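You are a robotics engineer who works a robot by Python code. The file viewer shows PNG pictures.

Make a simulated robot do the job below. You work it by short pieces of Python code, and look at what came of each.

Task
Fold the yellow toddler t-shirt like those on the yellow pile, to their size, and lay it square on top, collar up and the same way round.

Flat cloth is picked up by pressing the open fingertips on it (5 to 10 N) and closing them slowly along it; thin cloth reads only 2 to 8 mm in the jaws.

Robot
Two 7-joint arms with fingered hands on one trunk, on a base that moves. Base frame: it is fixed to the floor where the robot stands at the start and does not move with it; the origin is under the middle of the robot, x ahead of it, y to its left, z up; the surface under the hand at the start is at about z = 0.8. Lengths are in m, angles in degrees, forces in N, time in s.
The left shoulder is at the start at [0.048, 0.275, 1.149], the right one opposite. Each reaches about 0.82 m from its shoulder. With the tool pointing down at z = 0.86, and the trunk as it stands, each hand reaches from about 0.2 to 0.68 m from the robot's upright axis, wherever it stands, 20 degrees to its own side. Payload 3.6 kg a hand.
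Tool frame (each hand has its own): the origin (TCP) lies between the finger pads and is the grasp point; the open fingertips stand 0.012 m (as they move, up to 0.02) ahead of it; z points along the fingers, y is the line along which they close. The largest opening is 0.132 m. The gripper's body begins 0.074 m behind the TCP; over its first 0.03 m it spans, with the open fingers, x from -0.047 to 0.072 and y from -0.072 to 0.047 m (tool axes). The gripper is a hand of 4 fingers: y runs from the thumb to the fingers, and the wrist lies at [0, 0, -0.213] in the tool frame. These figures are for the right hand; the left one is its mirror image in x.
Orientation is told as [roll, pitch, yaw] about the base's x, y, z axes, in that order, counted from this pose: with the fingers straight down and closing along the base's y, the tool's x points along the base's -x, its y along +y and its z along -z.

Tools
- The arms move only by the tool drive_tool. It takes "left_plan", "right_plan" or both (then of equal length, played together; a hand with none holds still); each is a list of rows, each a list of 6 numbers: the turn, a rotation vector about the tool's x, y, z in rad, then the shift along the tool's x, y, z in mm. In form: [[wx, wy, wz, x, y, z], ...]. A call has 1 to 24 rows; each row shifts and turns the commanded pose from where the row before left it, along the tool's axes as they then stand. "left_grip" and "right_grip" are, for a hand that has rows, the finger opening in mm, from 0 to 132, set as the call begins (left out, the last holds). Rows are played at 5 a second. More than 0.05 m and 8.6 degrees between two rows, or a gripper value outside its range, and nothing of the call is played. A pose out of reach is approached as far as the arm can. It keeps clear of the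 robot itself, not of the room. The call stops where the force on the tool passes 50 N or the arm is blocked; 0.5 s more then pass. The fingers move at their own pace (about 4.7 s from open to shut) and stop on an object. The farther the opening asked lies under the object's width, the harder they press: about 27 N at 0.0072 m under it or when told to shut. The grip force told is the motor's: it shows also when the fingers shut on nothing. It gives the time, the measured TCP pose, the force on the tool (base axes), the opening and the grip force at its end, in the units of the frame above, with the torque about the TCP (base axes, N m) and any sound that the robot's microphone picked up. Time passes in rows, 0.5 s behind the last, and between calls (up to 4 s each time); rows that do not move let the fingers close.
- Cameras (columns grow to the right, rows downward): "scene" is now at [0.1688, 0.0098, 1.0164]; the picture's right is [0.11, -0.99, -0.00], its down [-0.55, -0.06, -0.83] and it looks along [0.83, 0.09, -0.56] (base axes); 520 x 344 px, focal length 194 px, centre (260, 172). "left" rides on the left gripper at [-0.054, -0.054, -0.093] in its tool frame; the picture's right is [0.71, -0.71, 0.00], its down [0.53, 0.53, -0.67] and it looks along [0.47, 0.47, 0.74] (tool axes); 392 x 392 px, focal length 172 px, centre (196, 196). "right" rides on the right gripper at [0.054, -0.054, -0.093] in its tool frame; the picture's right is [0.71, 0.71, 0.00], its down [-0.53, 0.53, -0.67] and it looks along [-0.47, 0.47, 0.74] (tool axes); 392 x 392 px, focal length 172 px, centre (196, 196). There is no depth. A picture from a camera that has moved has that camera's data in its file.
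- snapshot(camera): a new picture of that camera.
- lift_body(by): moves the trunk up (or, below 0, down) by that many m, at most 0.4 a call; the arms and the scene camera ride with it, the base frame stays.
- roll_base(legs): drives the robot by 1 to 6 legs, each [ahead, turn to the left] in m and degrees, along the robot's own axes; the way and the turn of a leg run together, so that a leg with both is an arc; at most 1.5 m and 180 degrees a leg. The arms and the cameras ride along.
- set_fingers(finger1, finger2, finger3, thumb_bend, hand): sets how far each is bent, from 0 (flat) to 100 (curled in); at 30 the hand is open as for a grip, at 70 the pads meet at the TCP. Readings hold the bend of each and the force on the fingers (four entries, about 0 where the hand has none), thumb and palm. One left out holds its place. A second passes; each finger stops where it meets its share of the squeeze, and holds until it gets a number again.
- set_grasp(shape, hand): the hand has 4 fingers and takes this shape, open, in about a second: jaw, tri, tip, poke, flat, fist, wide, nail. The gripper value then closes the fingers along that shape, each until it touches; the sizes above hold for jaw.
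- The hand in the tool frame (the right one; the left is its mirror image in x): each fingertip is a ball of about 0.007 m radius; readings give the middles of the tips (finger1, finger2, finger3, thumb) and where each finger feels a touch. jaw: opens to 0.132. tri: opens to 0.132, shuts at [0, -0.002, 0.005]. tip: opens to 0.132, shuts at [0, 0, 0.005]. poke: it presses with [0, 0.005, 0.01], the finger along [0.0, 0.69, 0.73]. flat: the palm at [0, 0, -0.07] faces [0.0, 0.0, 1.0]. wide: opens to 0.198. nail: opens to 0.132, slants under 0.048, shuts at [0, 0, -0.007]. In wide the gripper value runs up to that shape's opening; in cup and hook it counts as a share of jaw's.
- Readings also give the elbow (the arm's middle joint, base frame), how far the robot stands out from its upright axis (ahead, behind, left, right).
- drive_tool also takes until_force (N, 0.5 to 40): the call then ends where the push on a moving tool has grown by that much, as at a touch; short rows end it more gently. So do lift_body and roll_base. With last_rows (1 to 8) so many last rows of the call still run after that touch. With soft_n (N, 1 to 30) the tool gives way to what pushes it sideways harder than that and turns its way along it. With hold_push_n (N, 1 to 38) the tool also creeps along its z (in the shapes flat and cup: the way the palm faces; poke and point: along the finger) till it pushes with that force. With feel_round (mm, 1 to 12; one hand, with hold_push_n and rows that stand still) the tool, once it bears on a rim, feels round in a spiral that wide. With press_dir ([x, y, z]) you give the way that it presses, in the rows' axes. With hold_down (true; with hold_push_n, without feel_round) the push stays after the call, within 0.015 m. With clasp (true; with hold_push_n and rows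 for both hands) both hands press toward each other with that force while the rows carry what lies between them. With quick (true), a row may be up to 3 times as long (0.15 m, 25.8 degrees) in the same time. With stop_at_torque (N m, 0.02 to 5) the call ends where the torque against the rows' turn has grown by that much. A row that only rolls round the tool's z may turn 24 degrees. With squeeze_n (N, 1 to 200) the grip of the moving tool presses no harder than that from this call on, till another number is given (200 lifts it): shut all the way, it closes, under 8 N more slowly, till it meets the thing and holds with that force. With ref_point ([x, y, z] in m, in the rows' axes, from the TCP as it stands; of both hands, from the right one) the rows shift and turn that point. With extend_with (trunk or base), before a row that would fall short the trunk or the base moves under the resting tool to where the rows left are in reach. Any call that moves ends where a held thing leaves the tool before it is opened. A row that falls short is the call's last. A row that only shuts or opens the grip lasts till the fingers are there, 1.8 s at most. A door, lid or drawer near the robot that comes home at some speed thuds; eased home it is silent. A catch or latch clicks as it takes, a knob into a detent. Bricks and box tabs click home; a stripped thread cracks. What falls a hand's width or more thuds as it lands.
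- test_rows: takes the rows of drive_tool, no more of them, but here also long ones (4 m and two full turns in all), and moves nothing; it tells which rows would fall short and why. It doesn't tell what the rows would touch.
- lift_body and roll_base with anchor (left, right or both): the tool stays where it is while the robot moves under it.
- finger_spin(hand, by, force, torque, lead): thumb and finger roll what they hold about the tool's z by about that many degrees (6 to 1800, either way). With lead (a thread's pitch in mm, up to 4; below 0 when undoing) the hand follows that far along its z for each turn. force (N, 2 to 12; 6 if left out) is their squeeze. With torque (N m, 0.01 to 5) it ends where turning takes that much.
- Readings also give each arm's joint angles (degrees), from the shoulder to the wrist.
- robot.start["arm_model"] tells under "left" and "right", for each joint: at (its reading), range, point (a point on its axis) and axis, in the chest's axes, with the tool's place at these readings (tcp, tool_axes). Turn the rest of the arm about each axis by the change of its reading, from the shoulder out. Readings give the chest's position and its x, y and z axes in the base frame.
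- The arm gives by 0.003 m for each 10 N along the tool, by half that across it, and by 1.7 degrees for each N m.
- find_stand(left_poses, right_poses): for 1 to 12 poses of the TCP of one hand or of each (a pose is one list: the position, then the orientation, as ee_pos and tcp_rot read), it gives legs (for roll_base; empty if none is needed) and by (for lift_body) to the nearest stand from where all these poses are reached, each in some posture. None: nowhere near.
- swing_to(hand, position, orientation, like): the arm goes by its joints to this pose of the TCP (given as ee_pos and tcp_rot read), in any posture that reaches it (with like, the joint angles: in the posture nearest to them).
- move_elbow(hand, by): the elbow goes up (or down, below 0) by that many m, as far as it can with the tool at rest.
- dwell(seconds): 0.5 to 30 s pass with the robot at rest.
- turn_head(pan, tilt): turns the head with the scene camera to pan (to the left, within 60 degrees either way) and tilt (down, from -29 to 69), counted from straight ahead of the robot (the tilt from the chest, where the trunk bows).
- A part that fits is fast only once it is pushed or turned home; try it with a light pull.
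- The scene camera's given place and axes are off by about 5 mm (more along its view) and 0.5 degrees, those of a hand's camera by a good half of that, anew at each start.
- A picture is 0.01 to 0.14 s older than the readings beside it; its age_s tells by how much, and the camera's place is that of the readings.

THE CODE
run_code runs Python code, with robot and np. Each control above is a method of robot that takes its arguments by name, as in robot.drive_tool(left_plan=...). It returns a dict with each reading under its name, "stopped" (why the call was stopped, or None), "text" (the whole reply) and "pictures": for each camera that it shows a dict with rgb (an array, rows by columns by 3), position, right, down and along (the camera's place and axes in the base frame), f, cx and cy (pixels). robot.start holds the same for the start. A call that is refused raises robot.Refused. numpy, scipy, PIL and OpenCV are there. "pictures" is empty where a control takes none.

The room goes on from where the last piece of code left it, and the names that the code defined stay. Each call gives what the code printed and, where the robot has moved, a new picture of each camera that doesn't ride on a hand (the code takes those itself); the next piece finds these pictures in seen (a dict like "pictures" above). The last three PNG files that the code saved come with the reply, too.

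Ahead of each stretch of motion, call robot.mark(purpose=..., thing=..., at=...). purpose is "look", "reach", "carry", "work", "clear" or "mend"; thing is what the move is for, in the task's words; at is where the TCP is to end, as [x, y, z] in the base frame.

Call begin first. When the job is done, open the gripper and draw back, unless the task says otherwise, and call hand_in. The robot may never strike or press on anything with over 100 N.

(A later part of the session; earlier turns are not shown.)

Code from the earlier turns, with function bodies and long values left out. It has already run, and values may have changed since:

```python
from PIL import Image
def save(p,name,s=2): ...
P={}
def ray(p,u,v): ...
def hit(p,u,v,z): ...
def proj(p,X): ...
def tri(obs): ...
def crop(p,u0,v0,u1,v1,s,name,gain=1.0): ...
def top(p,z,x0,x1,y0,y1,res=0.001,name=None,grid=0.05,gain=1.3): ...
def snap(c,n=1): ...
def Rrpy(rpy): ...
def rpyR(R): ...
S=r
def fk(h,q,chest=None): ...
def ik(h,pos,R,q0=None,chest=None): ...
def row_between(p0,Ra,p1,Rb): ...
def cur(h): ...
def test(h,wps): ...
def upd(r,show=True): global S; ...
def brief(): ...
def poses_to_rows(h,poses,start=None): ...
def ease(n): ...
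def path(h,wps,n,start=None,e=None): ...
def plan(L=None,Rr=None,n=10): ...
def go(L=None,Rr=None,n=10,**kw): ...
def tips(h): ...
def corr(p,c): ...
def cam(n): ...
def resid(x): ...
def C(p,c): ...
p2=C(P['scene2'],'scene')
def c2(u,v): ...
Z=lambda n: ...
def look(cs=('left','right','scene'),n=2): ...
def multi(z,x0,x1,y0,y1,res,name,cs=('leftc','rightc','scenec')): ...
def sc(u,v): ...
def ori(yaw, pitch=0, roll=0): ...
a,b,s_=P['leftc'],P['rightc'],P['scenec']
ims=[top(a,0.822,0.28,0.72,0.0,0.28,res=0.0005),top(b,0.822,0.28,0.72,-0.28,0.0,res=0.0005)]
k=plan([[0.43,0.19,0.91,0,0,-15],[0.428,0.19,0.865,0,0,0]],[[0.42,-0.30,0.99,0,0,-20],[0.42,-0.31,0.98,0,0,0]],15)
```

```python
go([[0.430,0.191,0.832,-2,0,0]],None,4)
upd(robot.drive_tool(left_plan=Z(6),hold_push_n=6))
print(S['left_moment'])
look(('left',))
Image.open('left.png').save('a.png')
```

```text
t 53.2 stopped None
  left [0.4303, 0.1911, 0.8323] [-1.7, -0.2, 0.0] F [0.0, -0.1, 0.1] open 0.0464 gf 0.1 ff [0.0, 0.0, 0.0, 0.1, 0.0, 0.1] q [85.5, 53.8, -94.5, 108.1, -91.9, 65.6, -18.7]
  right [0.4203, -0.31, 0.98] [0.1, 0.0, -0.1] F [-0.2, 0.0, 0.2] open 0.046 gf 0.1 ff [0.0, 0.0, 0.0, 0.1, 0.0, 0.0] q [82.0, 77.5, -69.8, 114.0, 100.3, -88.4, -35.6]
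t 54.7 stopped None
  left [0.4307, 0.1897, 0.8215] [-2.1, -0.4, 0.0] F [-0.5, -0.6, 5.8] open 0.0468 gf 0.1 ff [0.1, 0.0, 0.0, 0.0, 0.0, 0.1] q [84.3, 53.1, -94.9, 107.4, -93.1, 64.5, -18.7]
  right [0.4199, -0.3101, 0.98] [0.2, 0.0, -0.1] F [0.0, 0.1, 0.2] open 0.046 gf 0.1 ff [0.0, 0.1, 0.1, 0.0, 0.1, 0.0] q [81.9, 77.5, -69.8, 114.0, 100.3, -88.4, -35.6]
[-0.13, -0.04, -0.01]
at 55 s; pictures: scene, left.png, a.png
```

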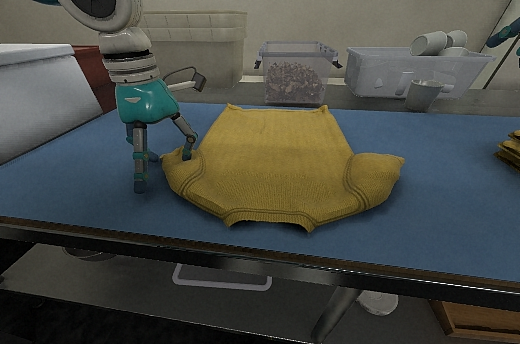

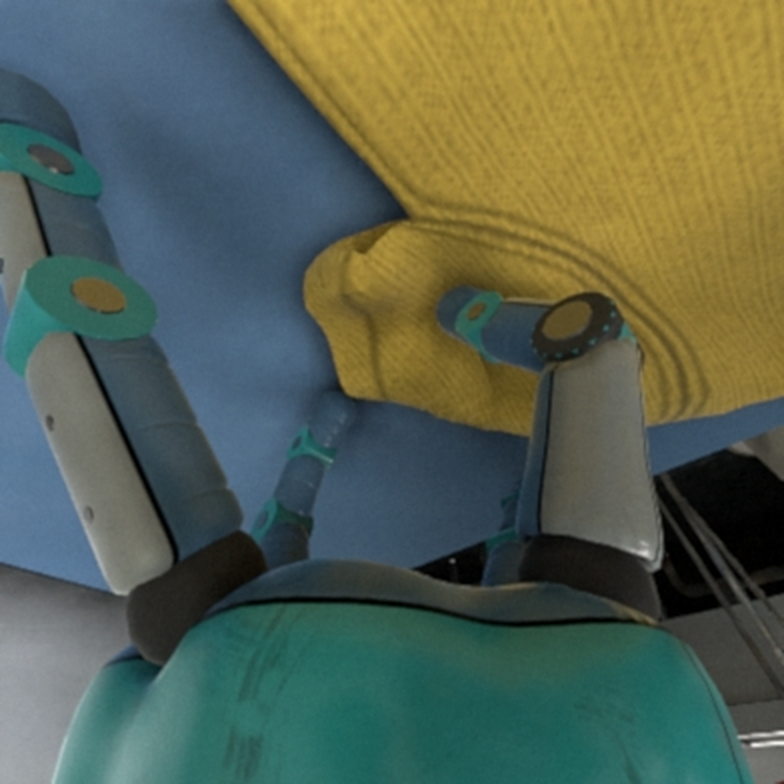

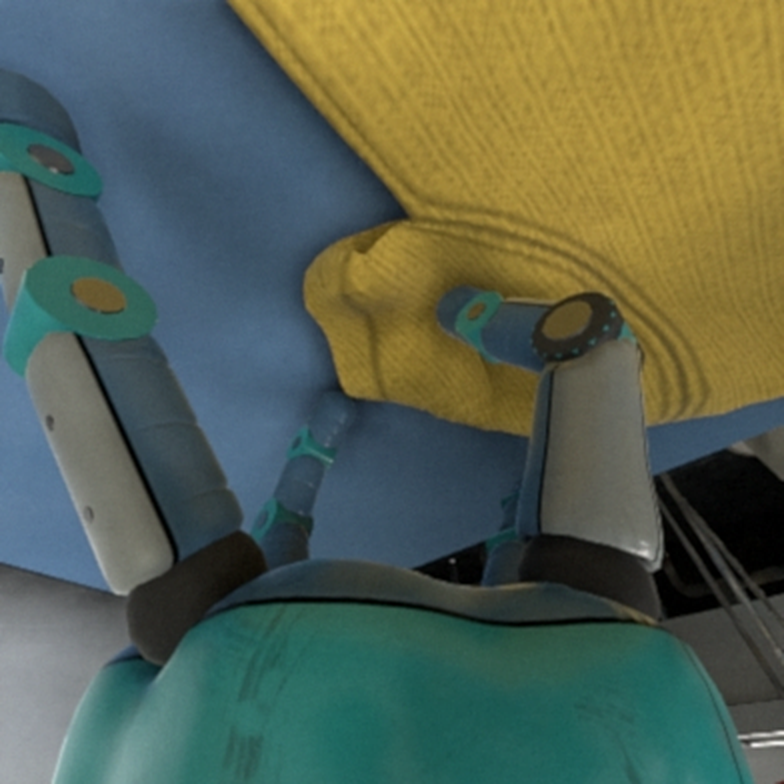

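```python
upd(robot.drive_tool(left_plan=[[0,0,0,0,-1.7,0]]*8+Z(2),left_grip=0,hold_push_n=6))
look(('left',)); Image.open('left.png').save('a.png')
robot.mark(purpose="work",thing="yellow t-shirt's left side (fold in)",at=[0.43,0.10,0.895])
go([[0.43,0.168,0.855,*ori(0,0,0)],[0.43,0.14,0.885,*ori(0,0,5)],[0.43,0.10,0.895,*ori(0,0,10)]],None,8)
look(('left','scene'))
```

```text
t 57.2 stopped None
  left [0.4311, 0.1783, 0.8229] [-1.6, -0.5, 0.1] F [-1.6, 3.9, 12.1] open 0.0096 gf 8.4 ff [0.0, 10.7, 0.0, 0.0, 0.0, 0.1] q [84.8, 51.0, -94.6, 106.5, -93.1, 65.4, -17.2]
  right [0.4195, -0.3098, 0.9804] [0.1, 0.0, -0.1] F [0.0, 0.0, 0.3] open 0.046 gf 0.0 ff [0.0, 0.0, 0.0, 0.1, 0.1, 0.1] q [82.0, 77.5, -69.8, 114.0, 100.3, -88.4, -35.6]
t 59.5 stopped None
  left [0.43, 0.099, 0.8911] [9.7, 0.4, 0.1] F [0.0, -0.2, -0.7] open 0.0088 gf 26.5 ff [0.1, 0.1, 0.1, 0.0, 0.1, 0.1] q [96.6, 34.8, -91.8, 97.6, -84.1, 81.7, -9.6]
  right [0.4205, -0.31, 0.9798] [0.1, 0.0, 0.0] F [-0.1, 0.2, 0.0] open 0.046 gf 0.1 ff [0.0, 0.0, 0.1, 0.1, 0.0, 0.0] q [82.0, 77.5, -69.8, 114.0, 100.3, -88.4, -35.6]
at 60 s; pictures: scene, a.png, left.png, scene.png
```

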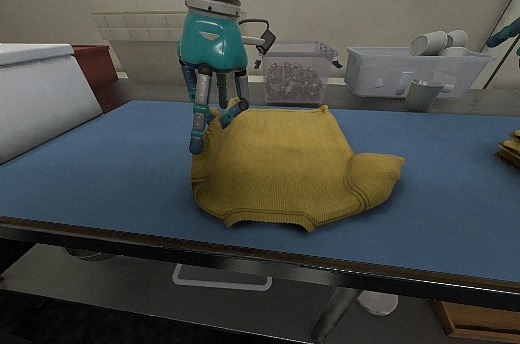

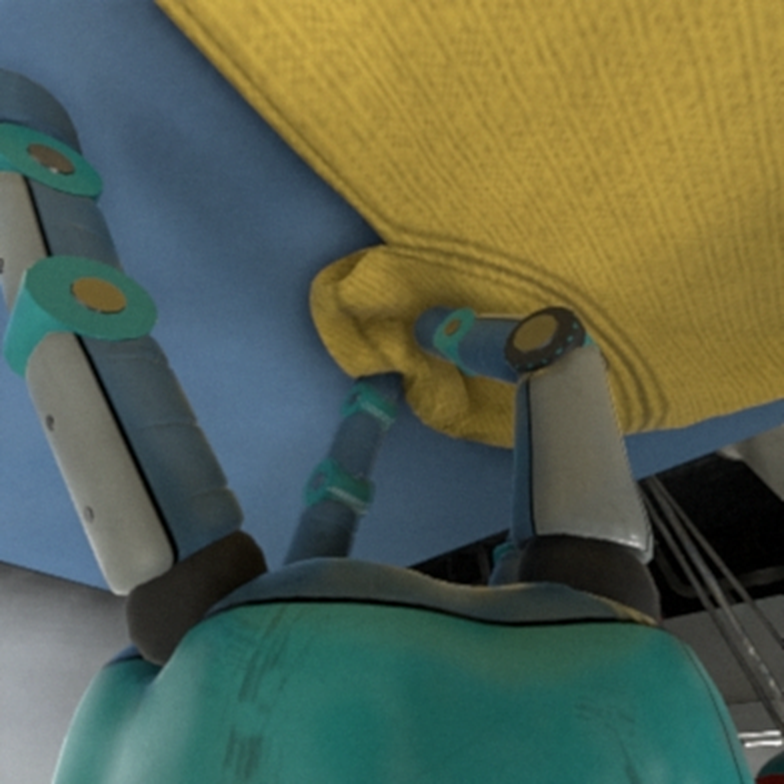

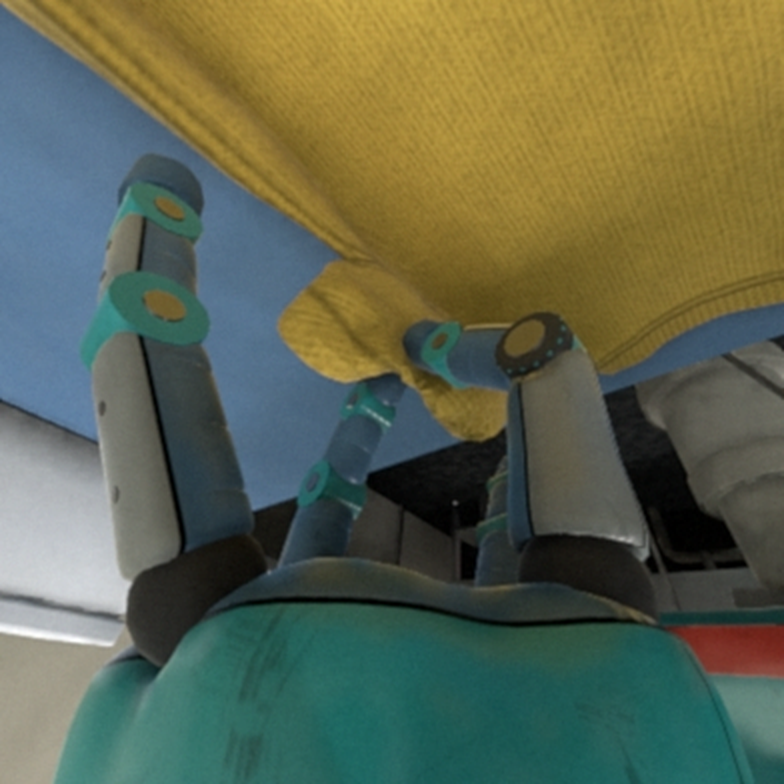

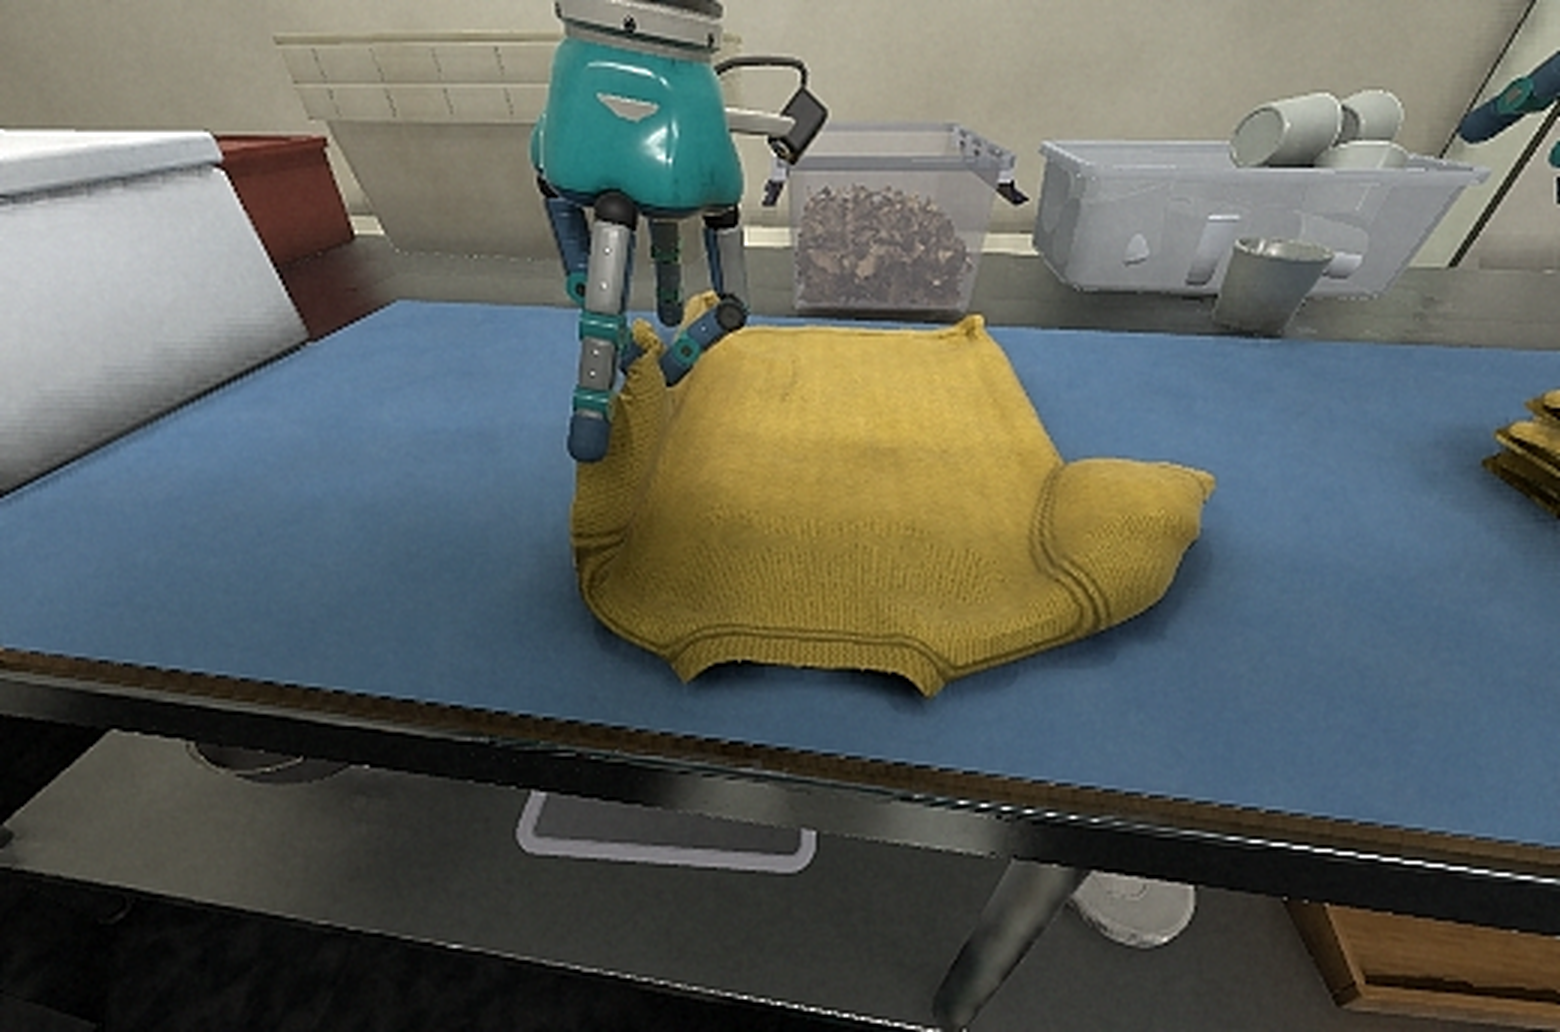

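```python
robot.mark(purpose="work",thing="yellow t-shirt's left side (fold in)",at=[0.43,0.012,0.852])
k=plan([[0.43,0.05,0.882,*ori(0,0,20)],[0.43,0.012,0.852,*ori(0,0,30)]],None,8)
tt=robot.test_rows(**k)['text'];print(tt)
if 'short' not in tt:
    upd(robot.drive_tool(**k))
    look()
```

```text
every row is in reach
left fingertips at the last pose, as now bent (base frame): [[0.506, 0.014, 0.848], [0.43, 0.013, 0.846], [0.35, 0.014, 0.849], [0.429, 0.001, 0.842]]
t 62.4 stopped None
  left [0.4291, 0.012, 0.852] [29.9, -0.1, -0.2] F [0.0, -0.1, -0.3] open 0.0088 gf 27.2 ff [0.0, 0.2, 0.0, 0.1, 0.0, 0.0] q [98.8, 2.3, -98.3, 63.5, -82.5, 96.4, -12.2]
  right [0.4205, -0.3099, 0.9799] [0.1, 0.0, 0.0] F [0.0, 0.0, 0.2] open 0.046 gf 0.1 ff [0.0, 0.0, 0.0, 0.0, 0.0, 0.0] q [82.0, 77.5, -69.8, 114.0, 100.3, -88.4, -35.6]
at 62 s; pictures: scene, left.png, right.png, scene.png
```

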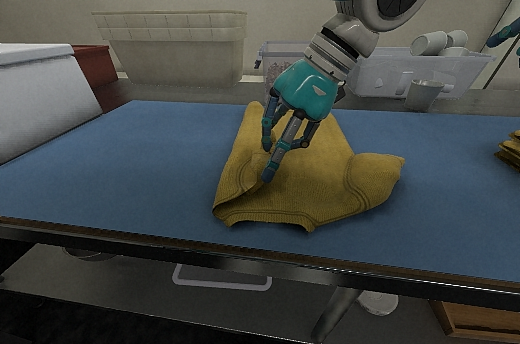

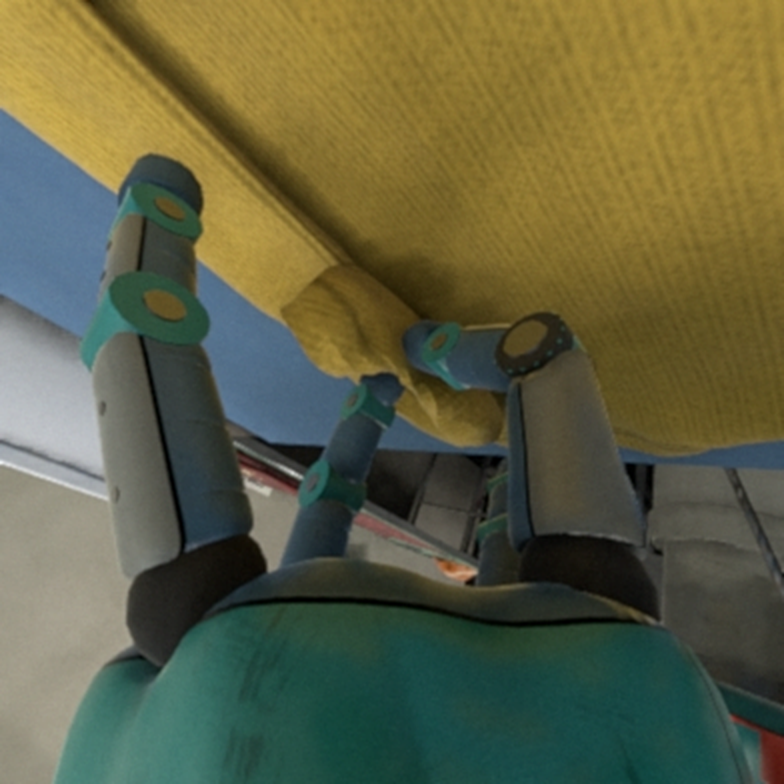

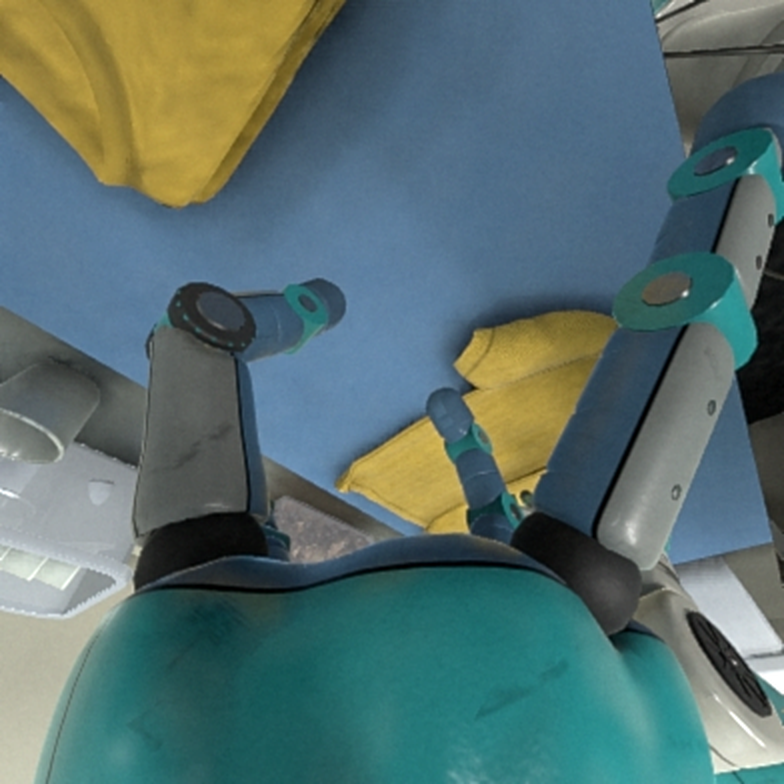

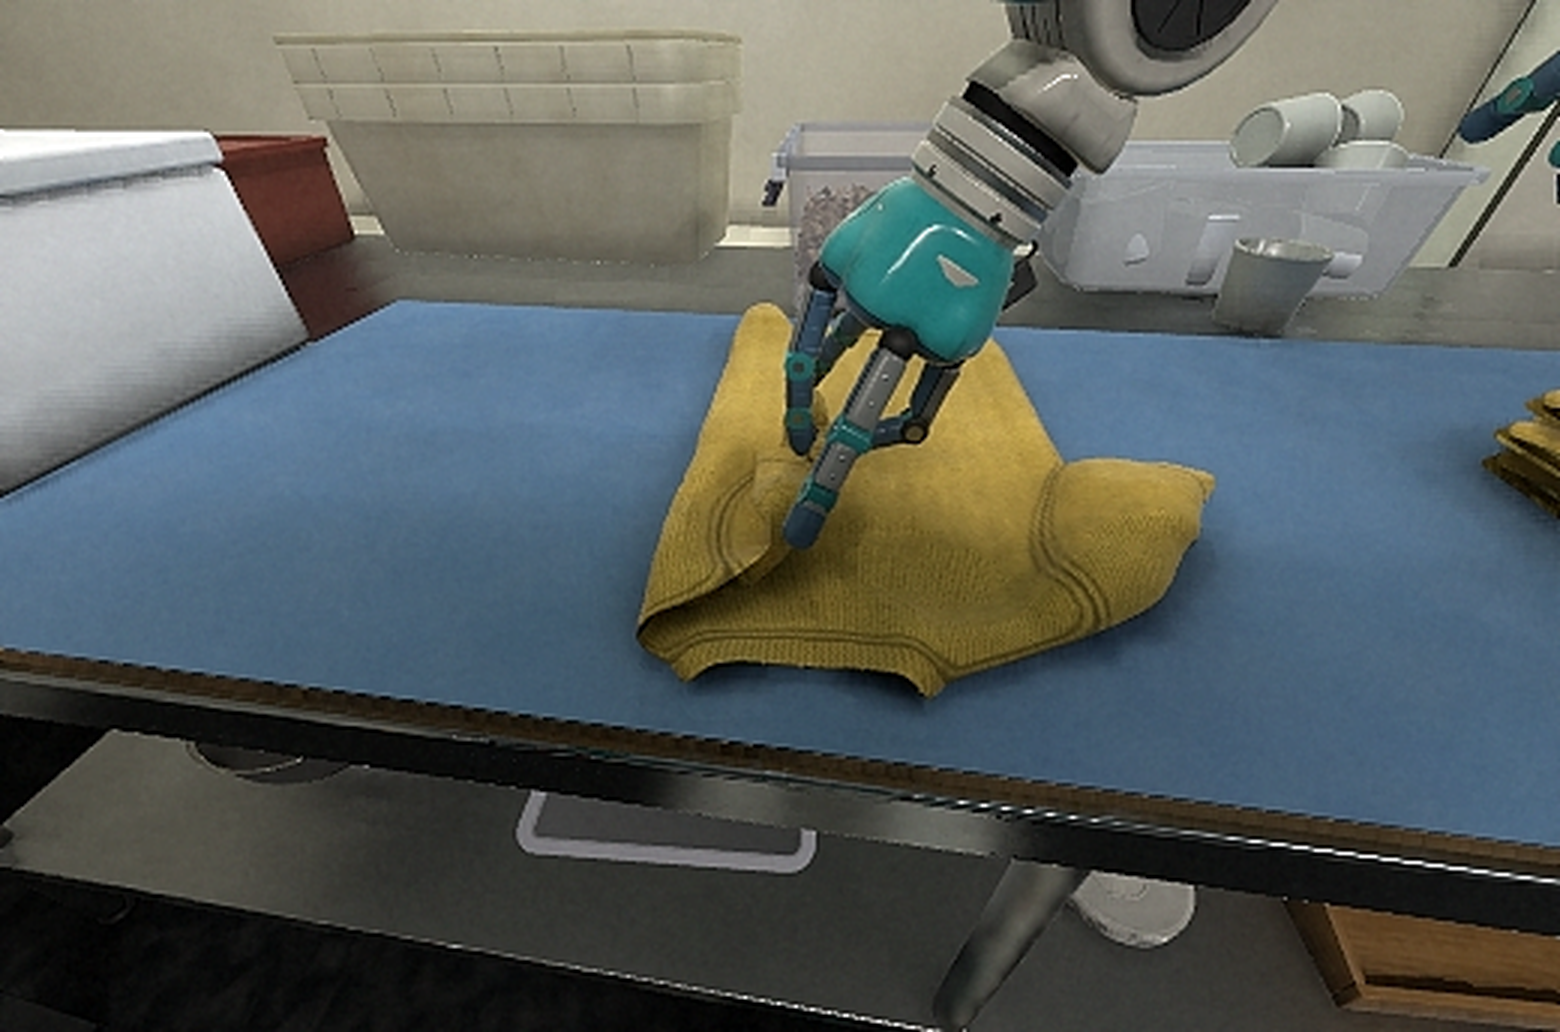

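```python
s_=P['scenec']
for u,v in [(637,632),(668,510),(700,430),(725,355),(738,315)]:
    print([hit(s_,u/3,v/3,z).round(3).tolist() for z in (0.82,0.828,0.836)])
top(s_,0.825,0.27,0.72,-0.25,0.2,res=0.0005,name='a.png')
top(P['leftc'],0.825,0.27,0.72,-0.25,0.2,res=0.0005,name='b.png')
```

```text
[[0.318, 0.081, 0.82], [0.312, 0.078, 0.828], [0.305, 0.075, 0.836]]
[[0.405, 0.087, 0.82], [0.395, 0.084, 0.828], [0.385, 0.08, 0.836]]
[[0.493, 0.085, 0.82], [0.48, 0.082, 0.828], [0.466, 0.079, 0.836]]
[[0.619, 0.086, 0.82], [0.6, 0.083, 0.828], [0.581, 0.08, 0.836]]
[[0.715, 0.088, 0.82], [0.693, 0.084, 0.828], [0.67, 0.081, 0.836]]
at 62 s; pictures: a.png, b.png
```

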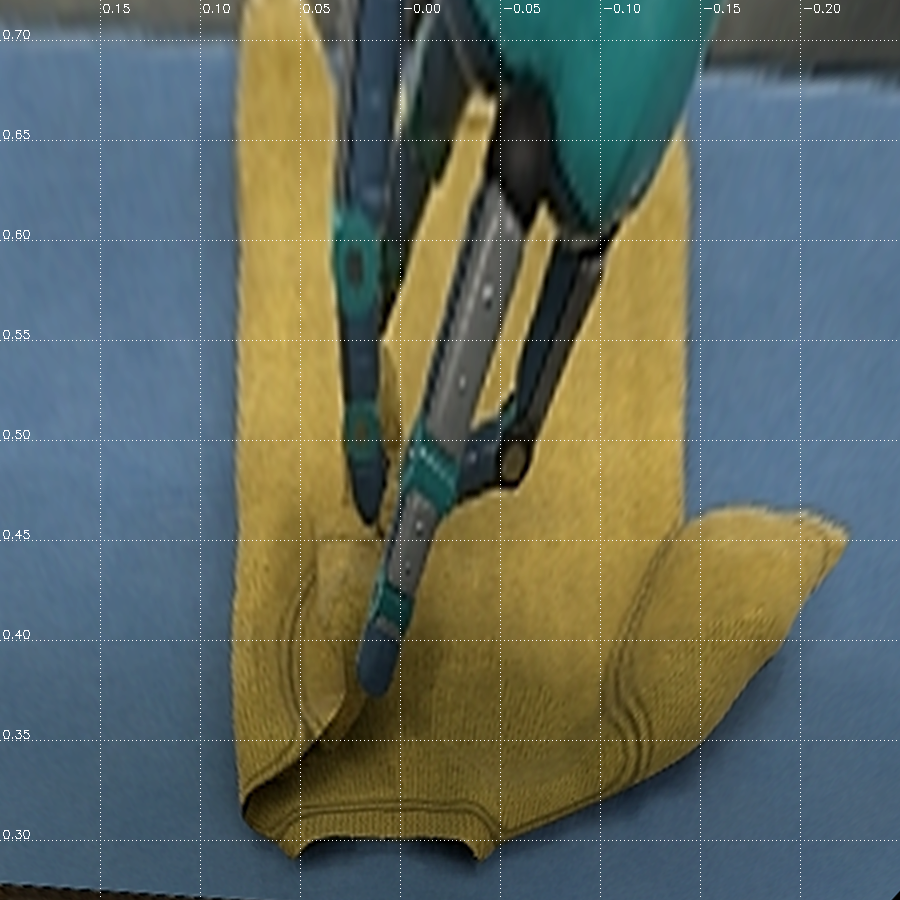

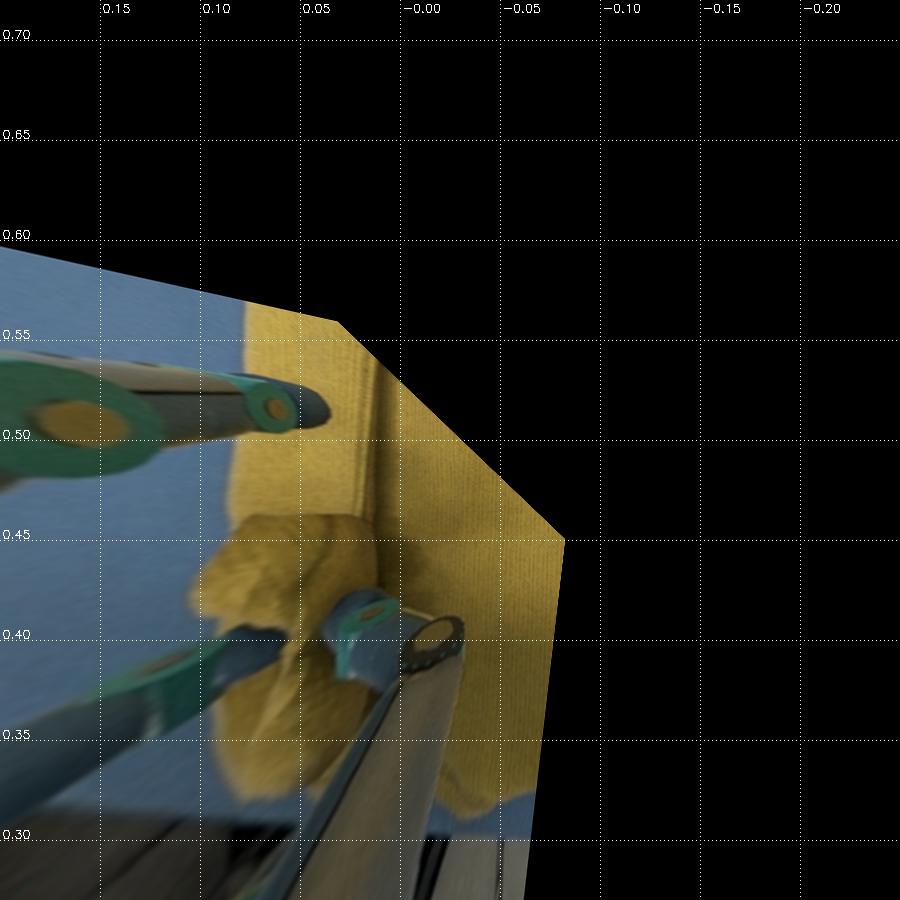

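```python
go([[0.43,0.019,0.841,*ori(-5,0,30)]],None,3)
robot.mark(purpose="clear",thing="yellow t-shirt's left sleeve",at=[0.45,0.17,1.0])
p0=cur('left')
pl=path('left',[[0.43,0.017,0.848,*ori(-5,0,30)]],5)
pl+=path('left',[[0.43,-0.005,0.885,*ori(-5,0,28)],[0.44,0.04,0.96,*ori(0,0,15)],[0.50,0.13,1.0,*ori(0,0,0)]],11,start=pl[-1])
upd(robot.drive_tool(left_plan=poses_to_rows('left',pl),left_grip=40))
look()
```

```text
t 63.6 stopped None
  left [0.4302, 0.0192, 0.8411] [30.0, 2.7, -4.3] F [0.3, -0.3, 0.1] open 0.0088 gf 26.9 ff [0.0, 0.0, 0.0, 0.1, 0.0, 0.1] q [97.4, 2.7, -99.1, 63.7, -83.2, 95.7, -17.2]
  right [0.4205, -0.3102, 0.9798] [0.2, 0.0, -0.1] F [0.0, 0.0, 0.1] open 0.046 gf 0.0 ff [0.0, 0.1, 0.0, 0.1, 0.0, 0.0] q [82.0, 77.5, -69.8, 114.0, 100.3, -88.4, -35.6]
t 67.3 stopped None
  left [0.5, 0.1299, 0.9996] [0.0, -0.2, 0.1] F [0.3, -0.4, -0.4] open 0.0396 gf 0.1 ff [0.0, 0.1, 0.1, 0.0, 0.0, 0.0] q [99.8, 44.3, -81.9, 86.5, -75.7, 86.8, -28.0]
  right [0.4206, -0.3102, 0.9798] [0.2, 0.0, -0.1] F [-0.1, 0.1, 0.0] open 0.046 gf 0.0 ff [0.0, 0.0, 0.1, 0.1, 0.0, 0.1] q [82.0, 77.6, -69.8, 114.0, 100.3, -88.4, -35.6]
at 67 s; pictures: scene, left.png, right.png, scene.png
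```

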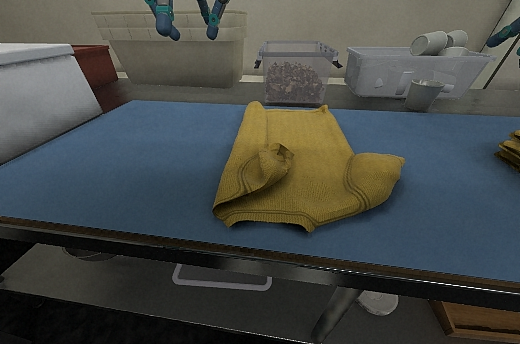

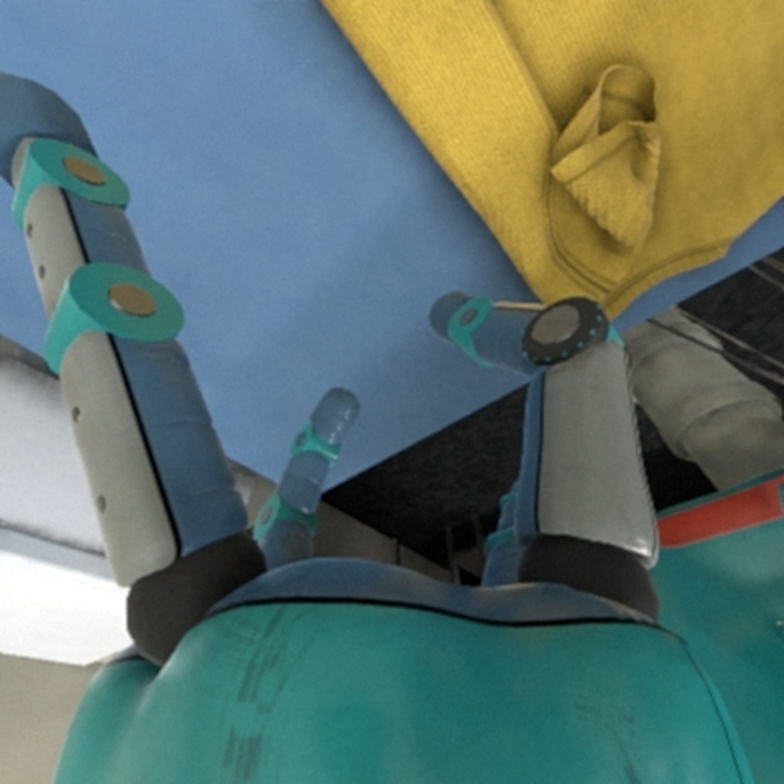

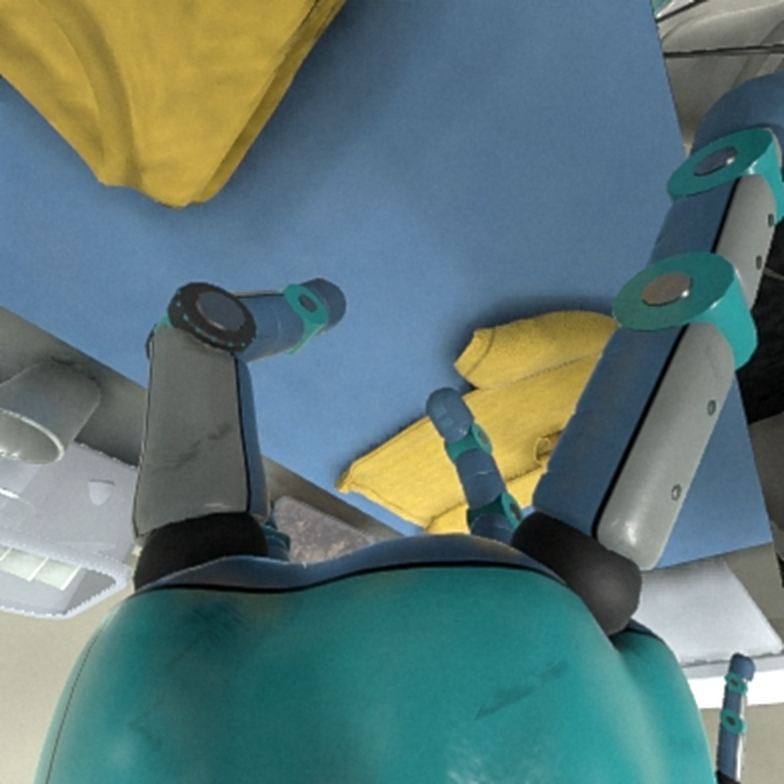

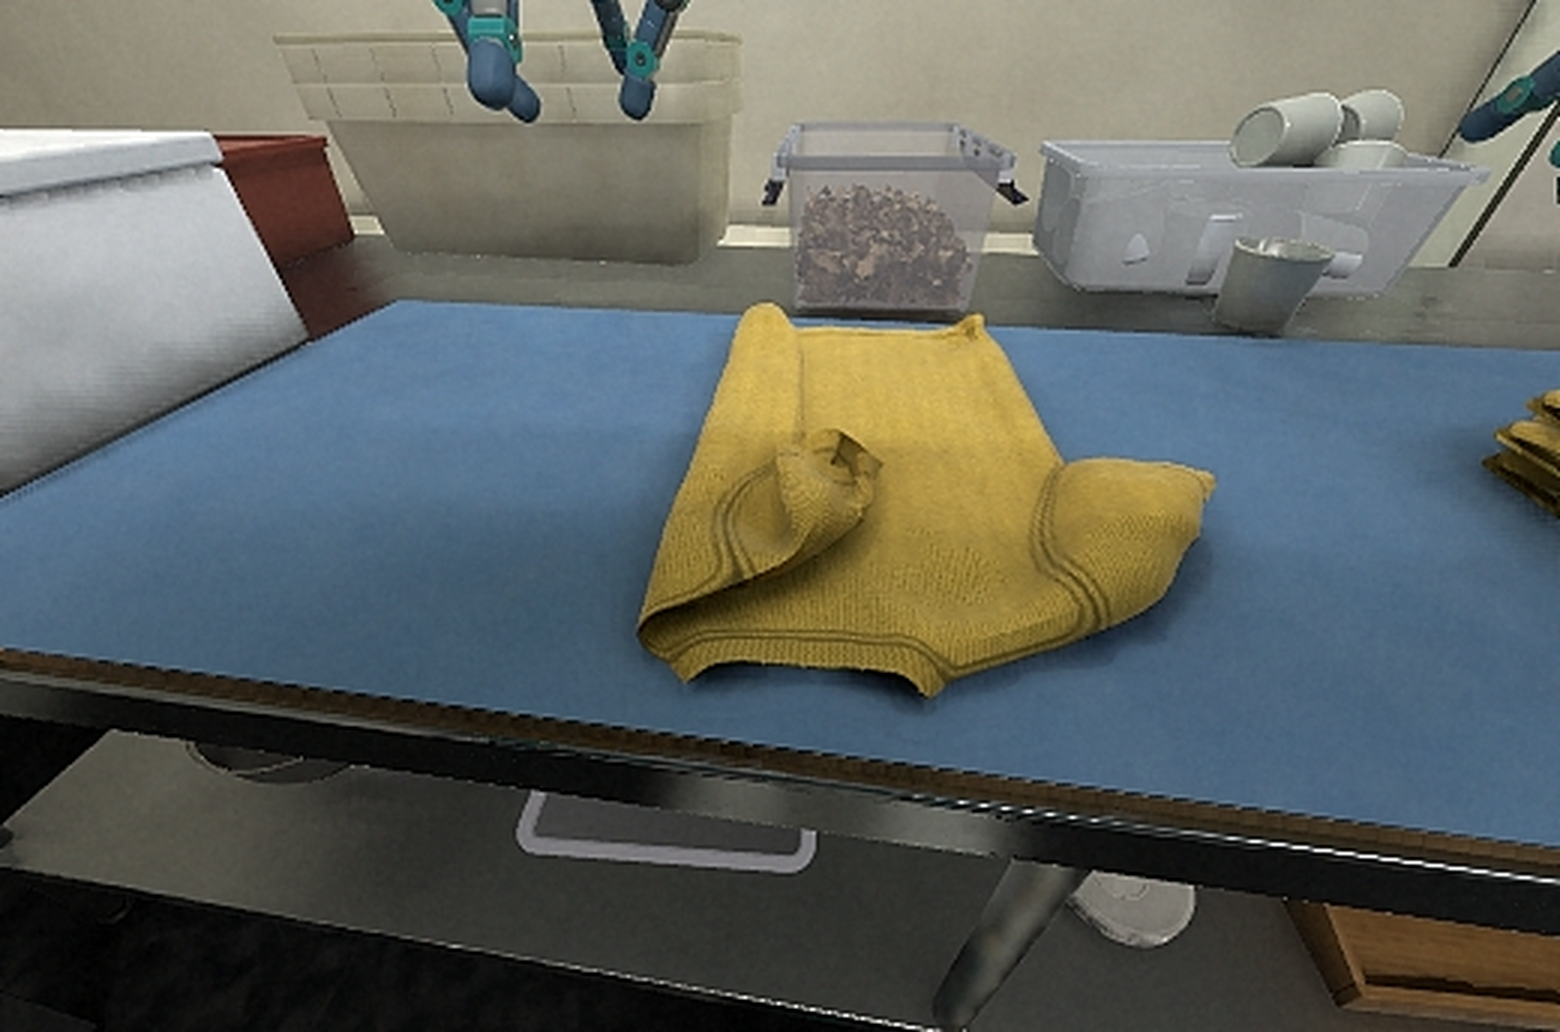

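```python
look(n=4)
a,s_=P['leftc'],P['scenec']
crop(a,250,10,360,150,8,'a.png',1.4)
crop(s_,225,130,310,210,12,'b.png',1.6)
top(a,0.835,0.28,0.56,-0.12,0.14,res=0.0003,name='c.png',grid=0.025)
```

```text
at 67 s; pictures: a.png, b.png, c.png
```

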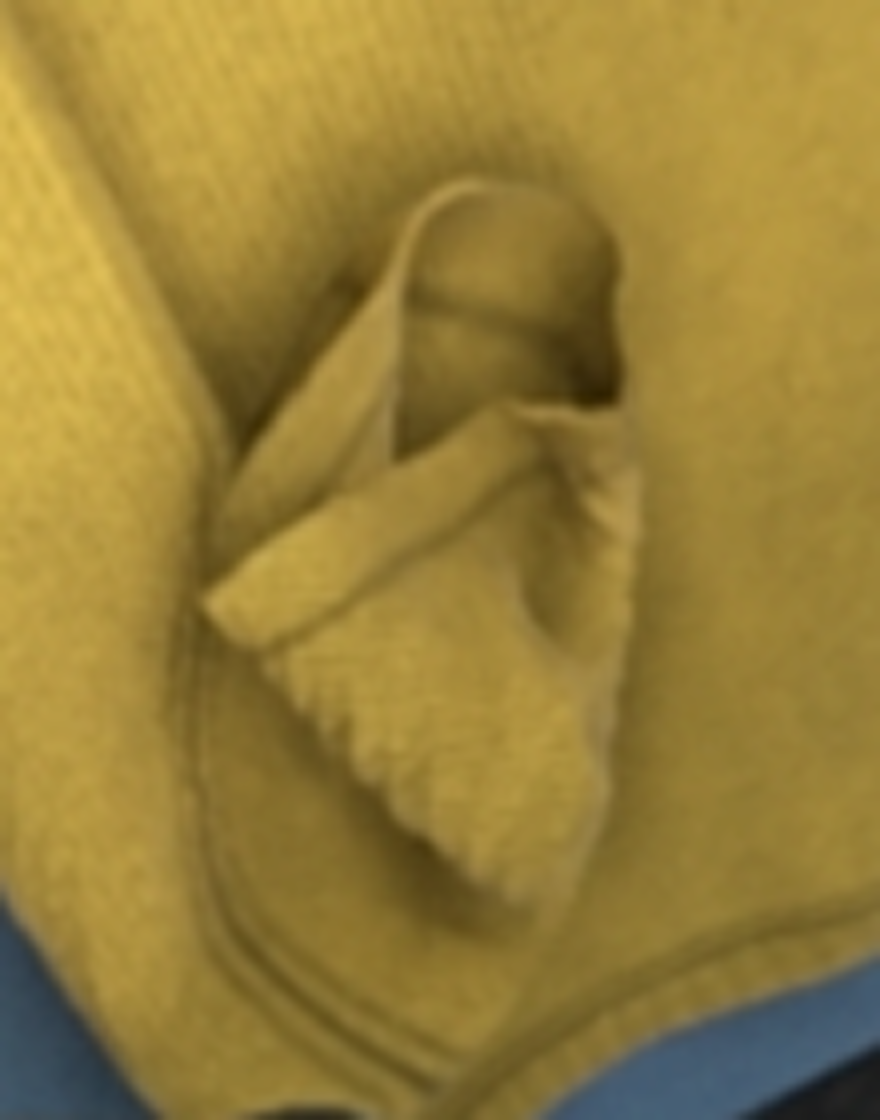

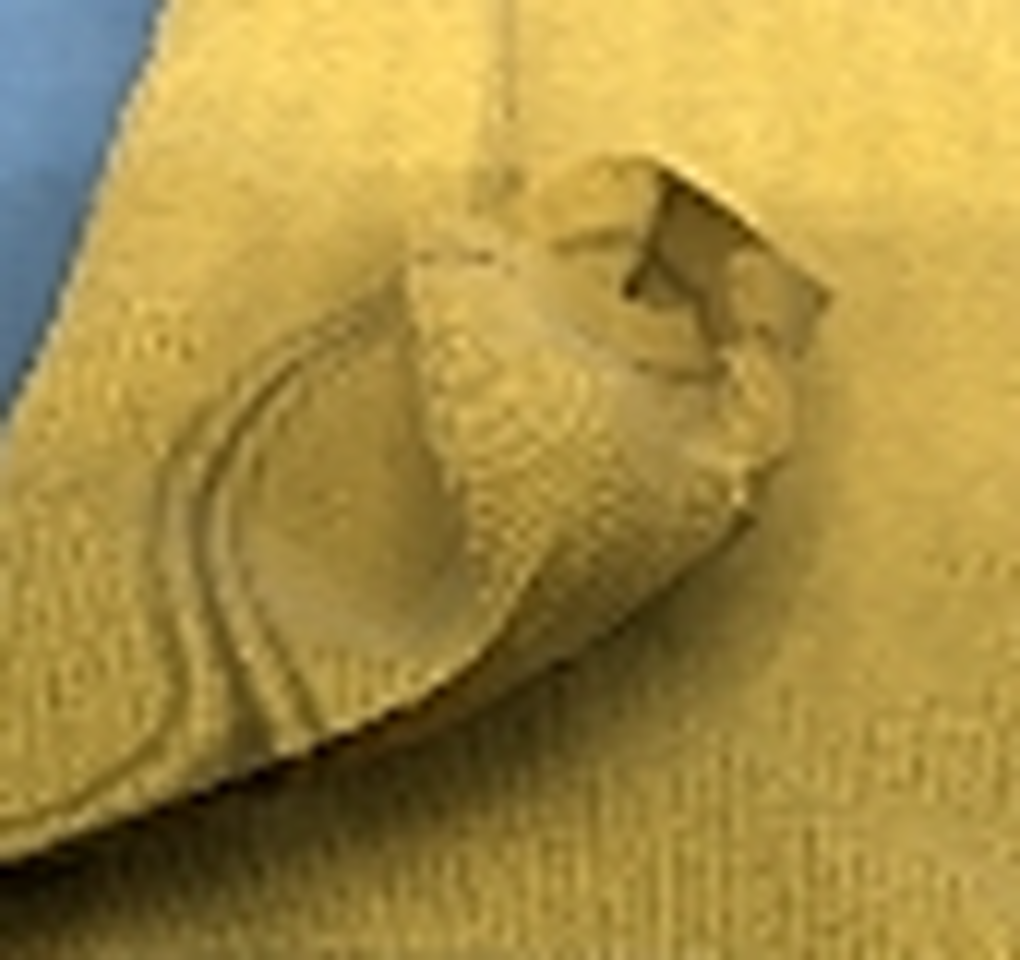

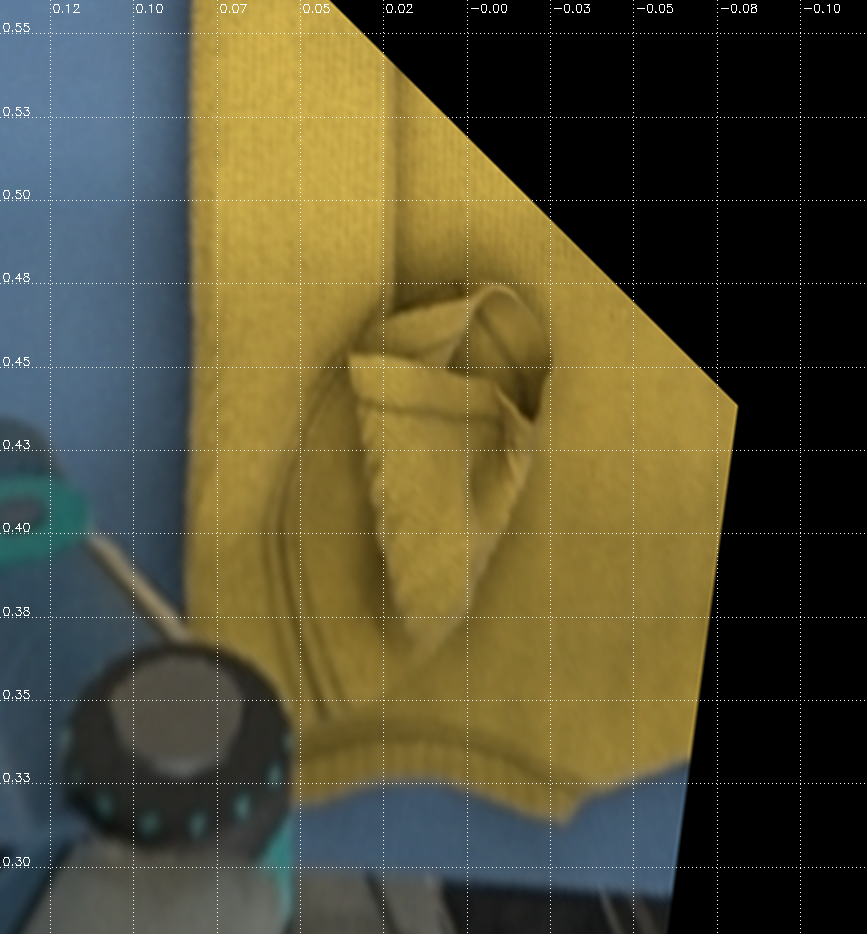

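```python
la=lambda u,v:(250+u/8,10+v/8); sb=lambda u,v:(225+u/12,130+v/12)
print('apex',tri([(a,*la(205,600)),(s_,*sb(408,262))]))
print('root',tri([(a,*la(530,905)),(s_,*sb(490,620))]))
print('seam end',tri([(a,*la(435,1095)),(s_,*sb(280,752))]))
print('cuff notch',tri([(a,*la(510,403)),(s_,*sb(640,262))]))
print('cuff R',tri([(a,*la(615,250)),(s_,*sb(830,298))]))
# seam depth: match the two views along the armhole seam
for z in (0.822,0.828,0.834,0.84):
    print(z,hit(a,*la(190,700),z).round(3),hit(a,*la(215,900),z).round(3),hit(a,*la(300,1000),z).round(3),'|',hit(s_,*sb(215,450),z).round(3),hit(s_,*sb(200,540),z).round(3),hit(s_,*sb(235,670),z).round(3))
```

```text
apex (array([0.4508666 , 0.03177363, 0.82842311]), [array([ 1.4, -1.5]), array([-1.1,  0.2])])
root (array([0.36639433, 0.01440094, 0.83200592]), [array([ 0.6, -0.5]), array([-0.6,  0.1])])
seam end (array([0.34189887, 0.03940447, 0.83207588]), [array([ 2. , -1.6]), array([-2.5,  0.2])])
cuff notch (array([ 0.44448028, -0.00652737,  0.83497941]), [array([-1.8,  1.6]), array([ 1.1, -0.3])])
cuff R (array([ 0.44788216, -0.03109071,  0.82615999]), [array([ 2.2, -1.9]), array([-1.2,  0.4])])
0.822 [0.436 0.042 0.822] [0.402 0.055 0.822] [0.372 0.052 0.822] | [0.411 0.054 0.822] [0.392 0.053 0.822] [0.367 0.045 0.822]
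0.828 [0.439 0.043 0.828] [0.405 0.055 0.828] [0.376 0.053 0.828] | [0.404 0.052 0.828] [0.384 0.052 0.828] [0.36  0.044 0.828]
0.834 [0.442 0.043 0.834] [0.409 0.056 0.834] [0.38  0.053 0.834] | [0.396 0.051 0.834] [0.377 0.05  0.834] [0.354 0.043 0.834]
0.84 [0.444 0.044 0.84 ] [0.412 0.056 0.84 ] [0.384 0.054 0.84 ] | [0.388 0.049 0.84 ] [0.37  0.049 0.84 ] [0.347 0.041 0.84 ]
at 67 s; pictures: none, as the robot has not moved
```

```python
def at_tip(tip,rpy,off): return list(np.array(tip)-Rrpy(rpy)@np.array(off))+list(rpy)
o=[-30,0,-15];off=[0,0.042,0.005]
robot.mark(purpose="mend",thing="yellow t-shirt's doubled left sleeve",at=at_tip([0.412,0.05,0.831],o,off)[:3])
k=plan([at_tip([0.43,0.075,0.89],[-25,0,-12],off),at_tip([0.412,0.05,0.831],o,off)],None,10)
tt=robot.test_rows(**k)['text'];print(tt)
upd(robot.drive_tool(**k,left_grip=70))
print(tips('left').round(3))
look(('left','scene'))
crop(P['scenec'],190,100,330,220,9,'scene.png',1.6)
```

```text
every row is in reach
left fingertips at the last pose, as now bent (base frame): [[0.495, -0.004, 0.864], [0.408, 0.037, 0.839], [0.316, 0.043, 0.86], [0.396, -0.008, 0.866]]
t 69.7 stopped None
  left [0.4021, 0.0168, 0.8571] [-29.9, 0.1, -15.3] F [-0.1, -0.6, -0.2] open 0.0688 gf 0.1 ff [0.0, 0.1, 0.1, 0.1, 0.0, 0.0] q [76.5, 40.3, -79.3, 101.7, -82.5, 54.7, -35.0]
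  right [0.4205, -0.3101, 0.9798] [0.2, 0.0, -0.1] F [0.0, 0.1, 0.1] open 0.046 gf 0.0 ff [0.0, 0.0, 0.0, 0.0, 0.1, 0.0] q [81.9, 77.5, -69.8, 114.0, 100.3, -88.3, -35.6]
[[ 0.495 -0.004  0.864]
 [ 0.411  0.048  0.832]
 [ 0.316  0.043  0.86 ]
 [ 0.392 -0.02   0.873]]
at 70 s; pictures: scene, left.png, scene.png
```

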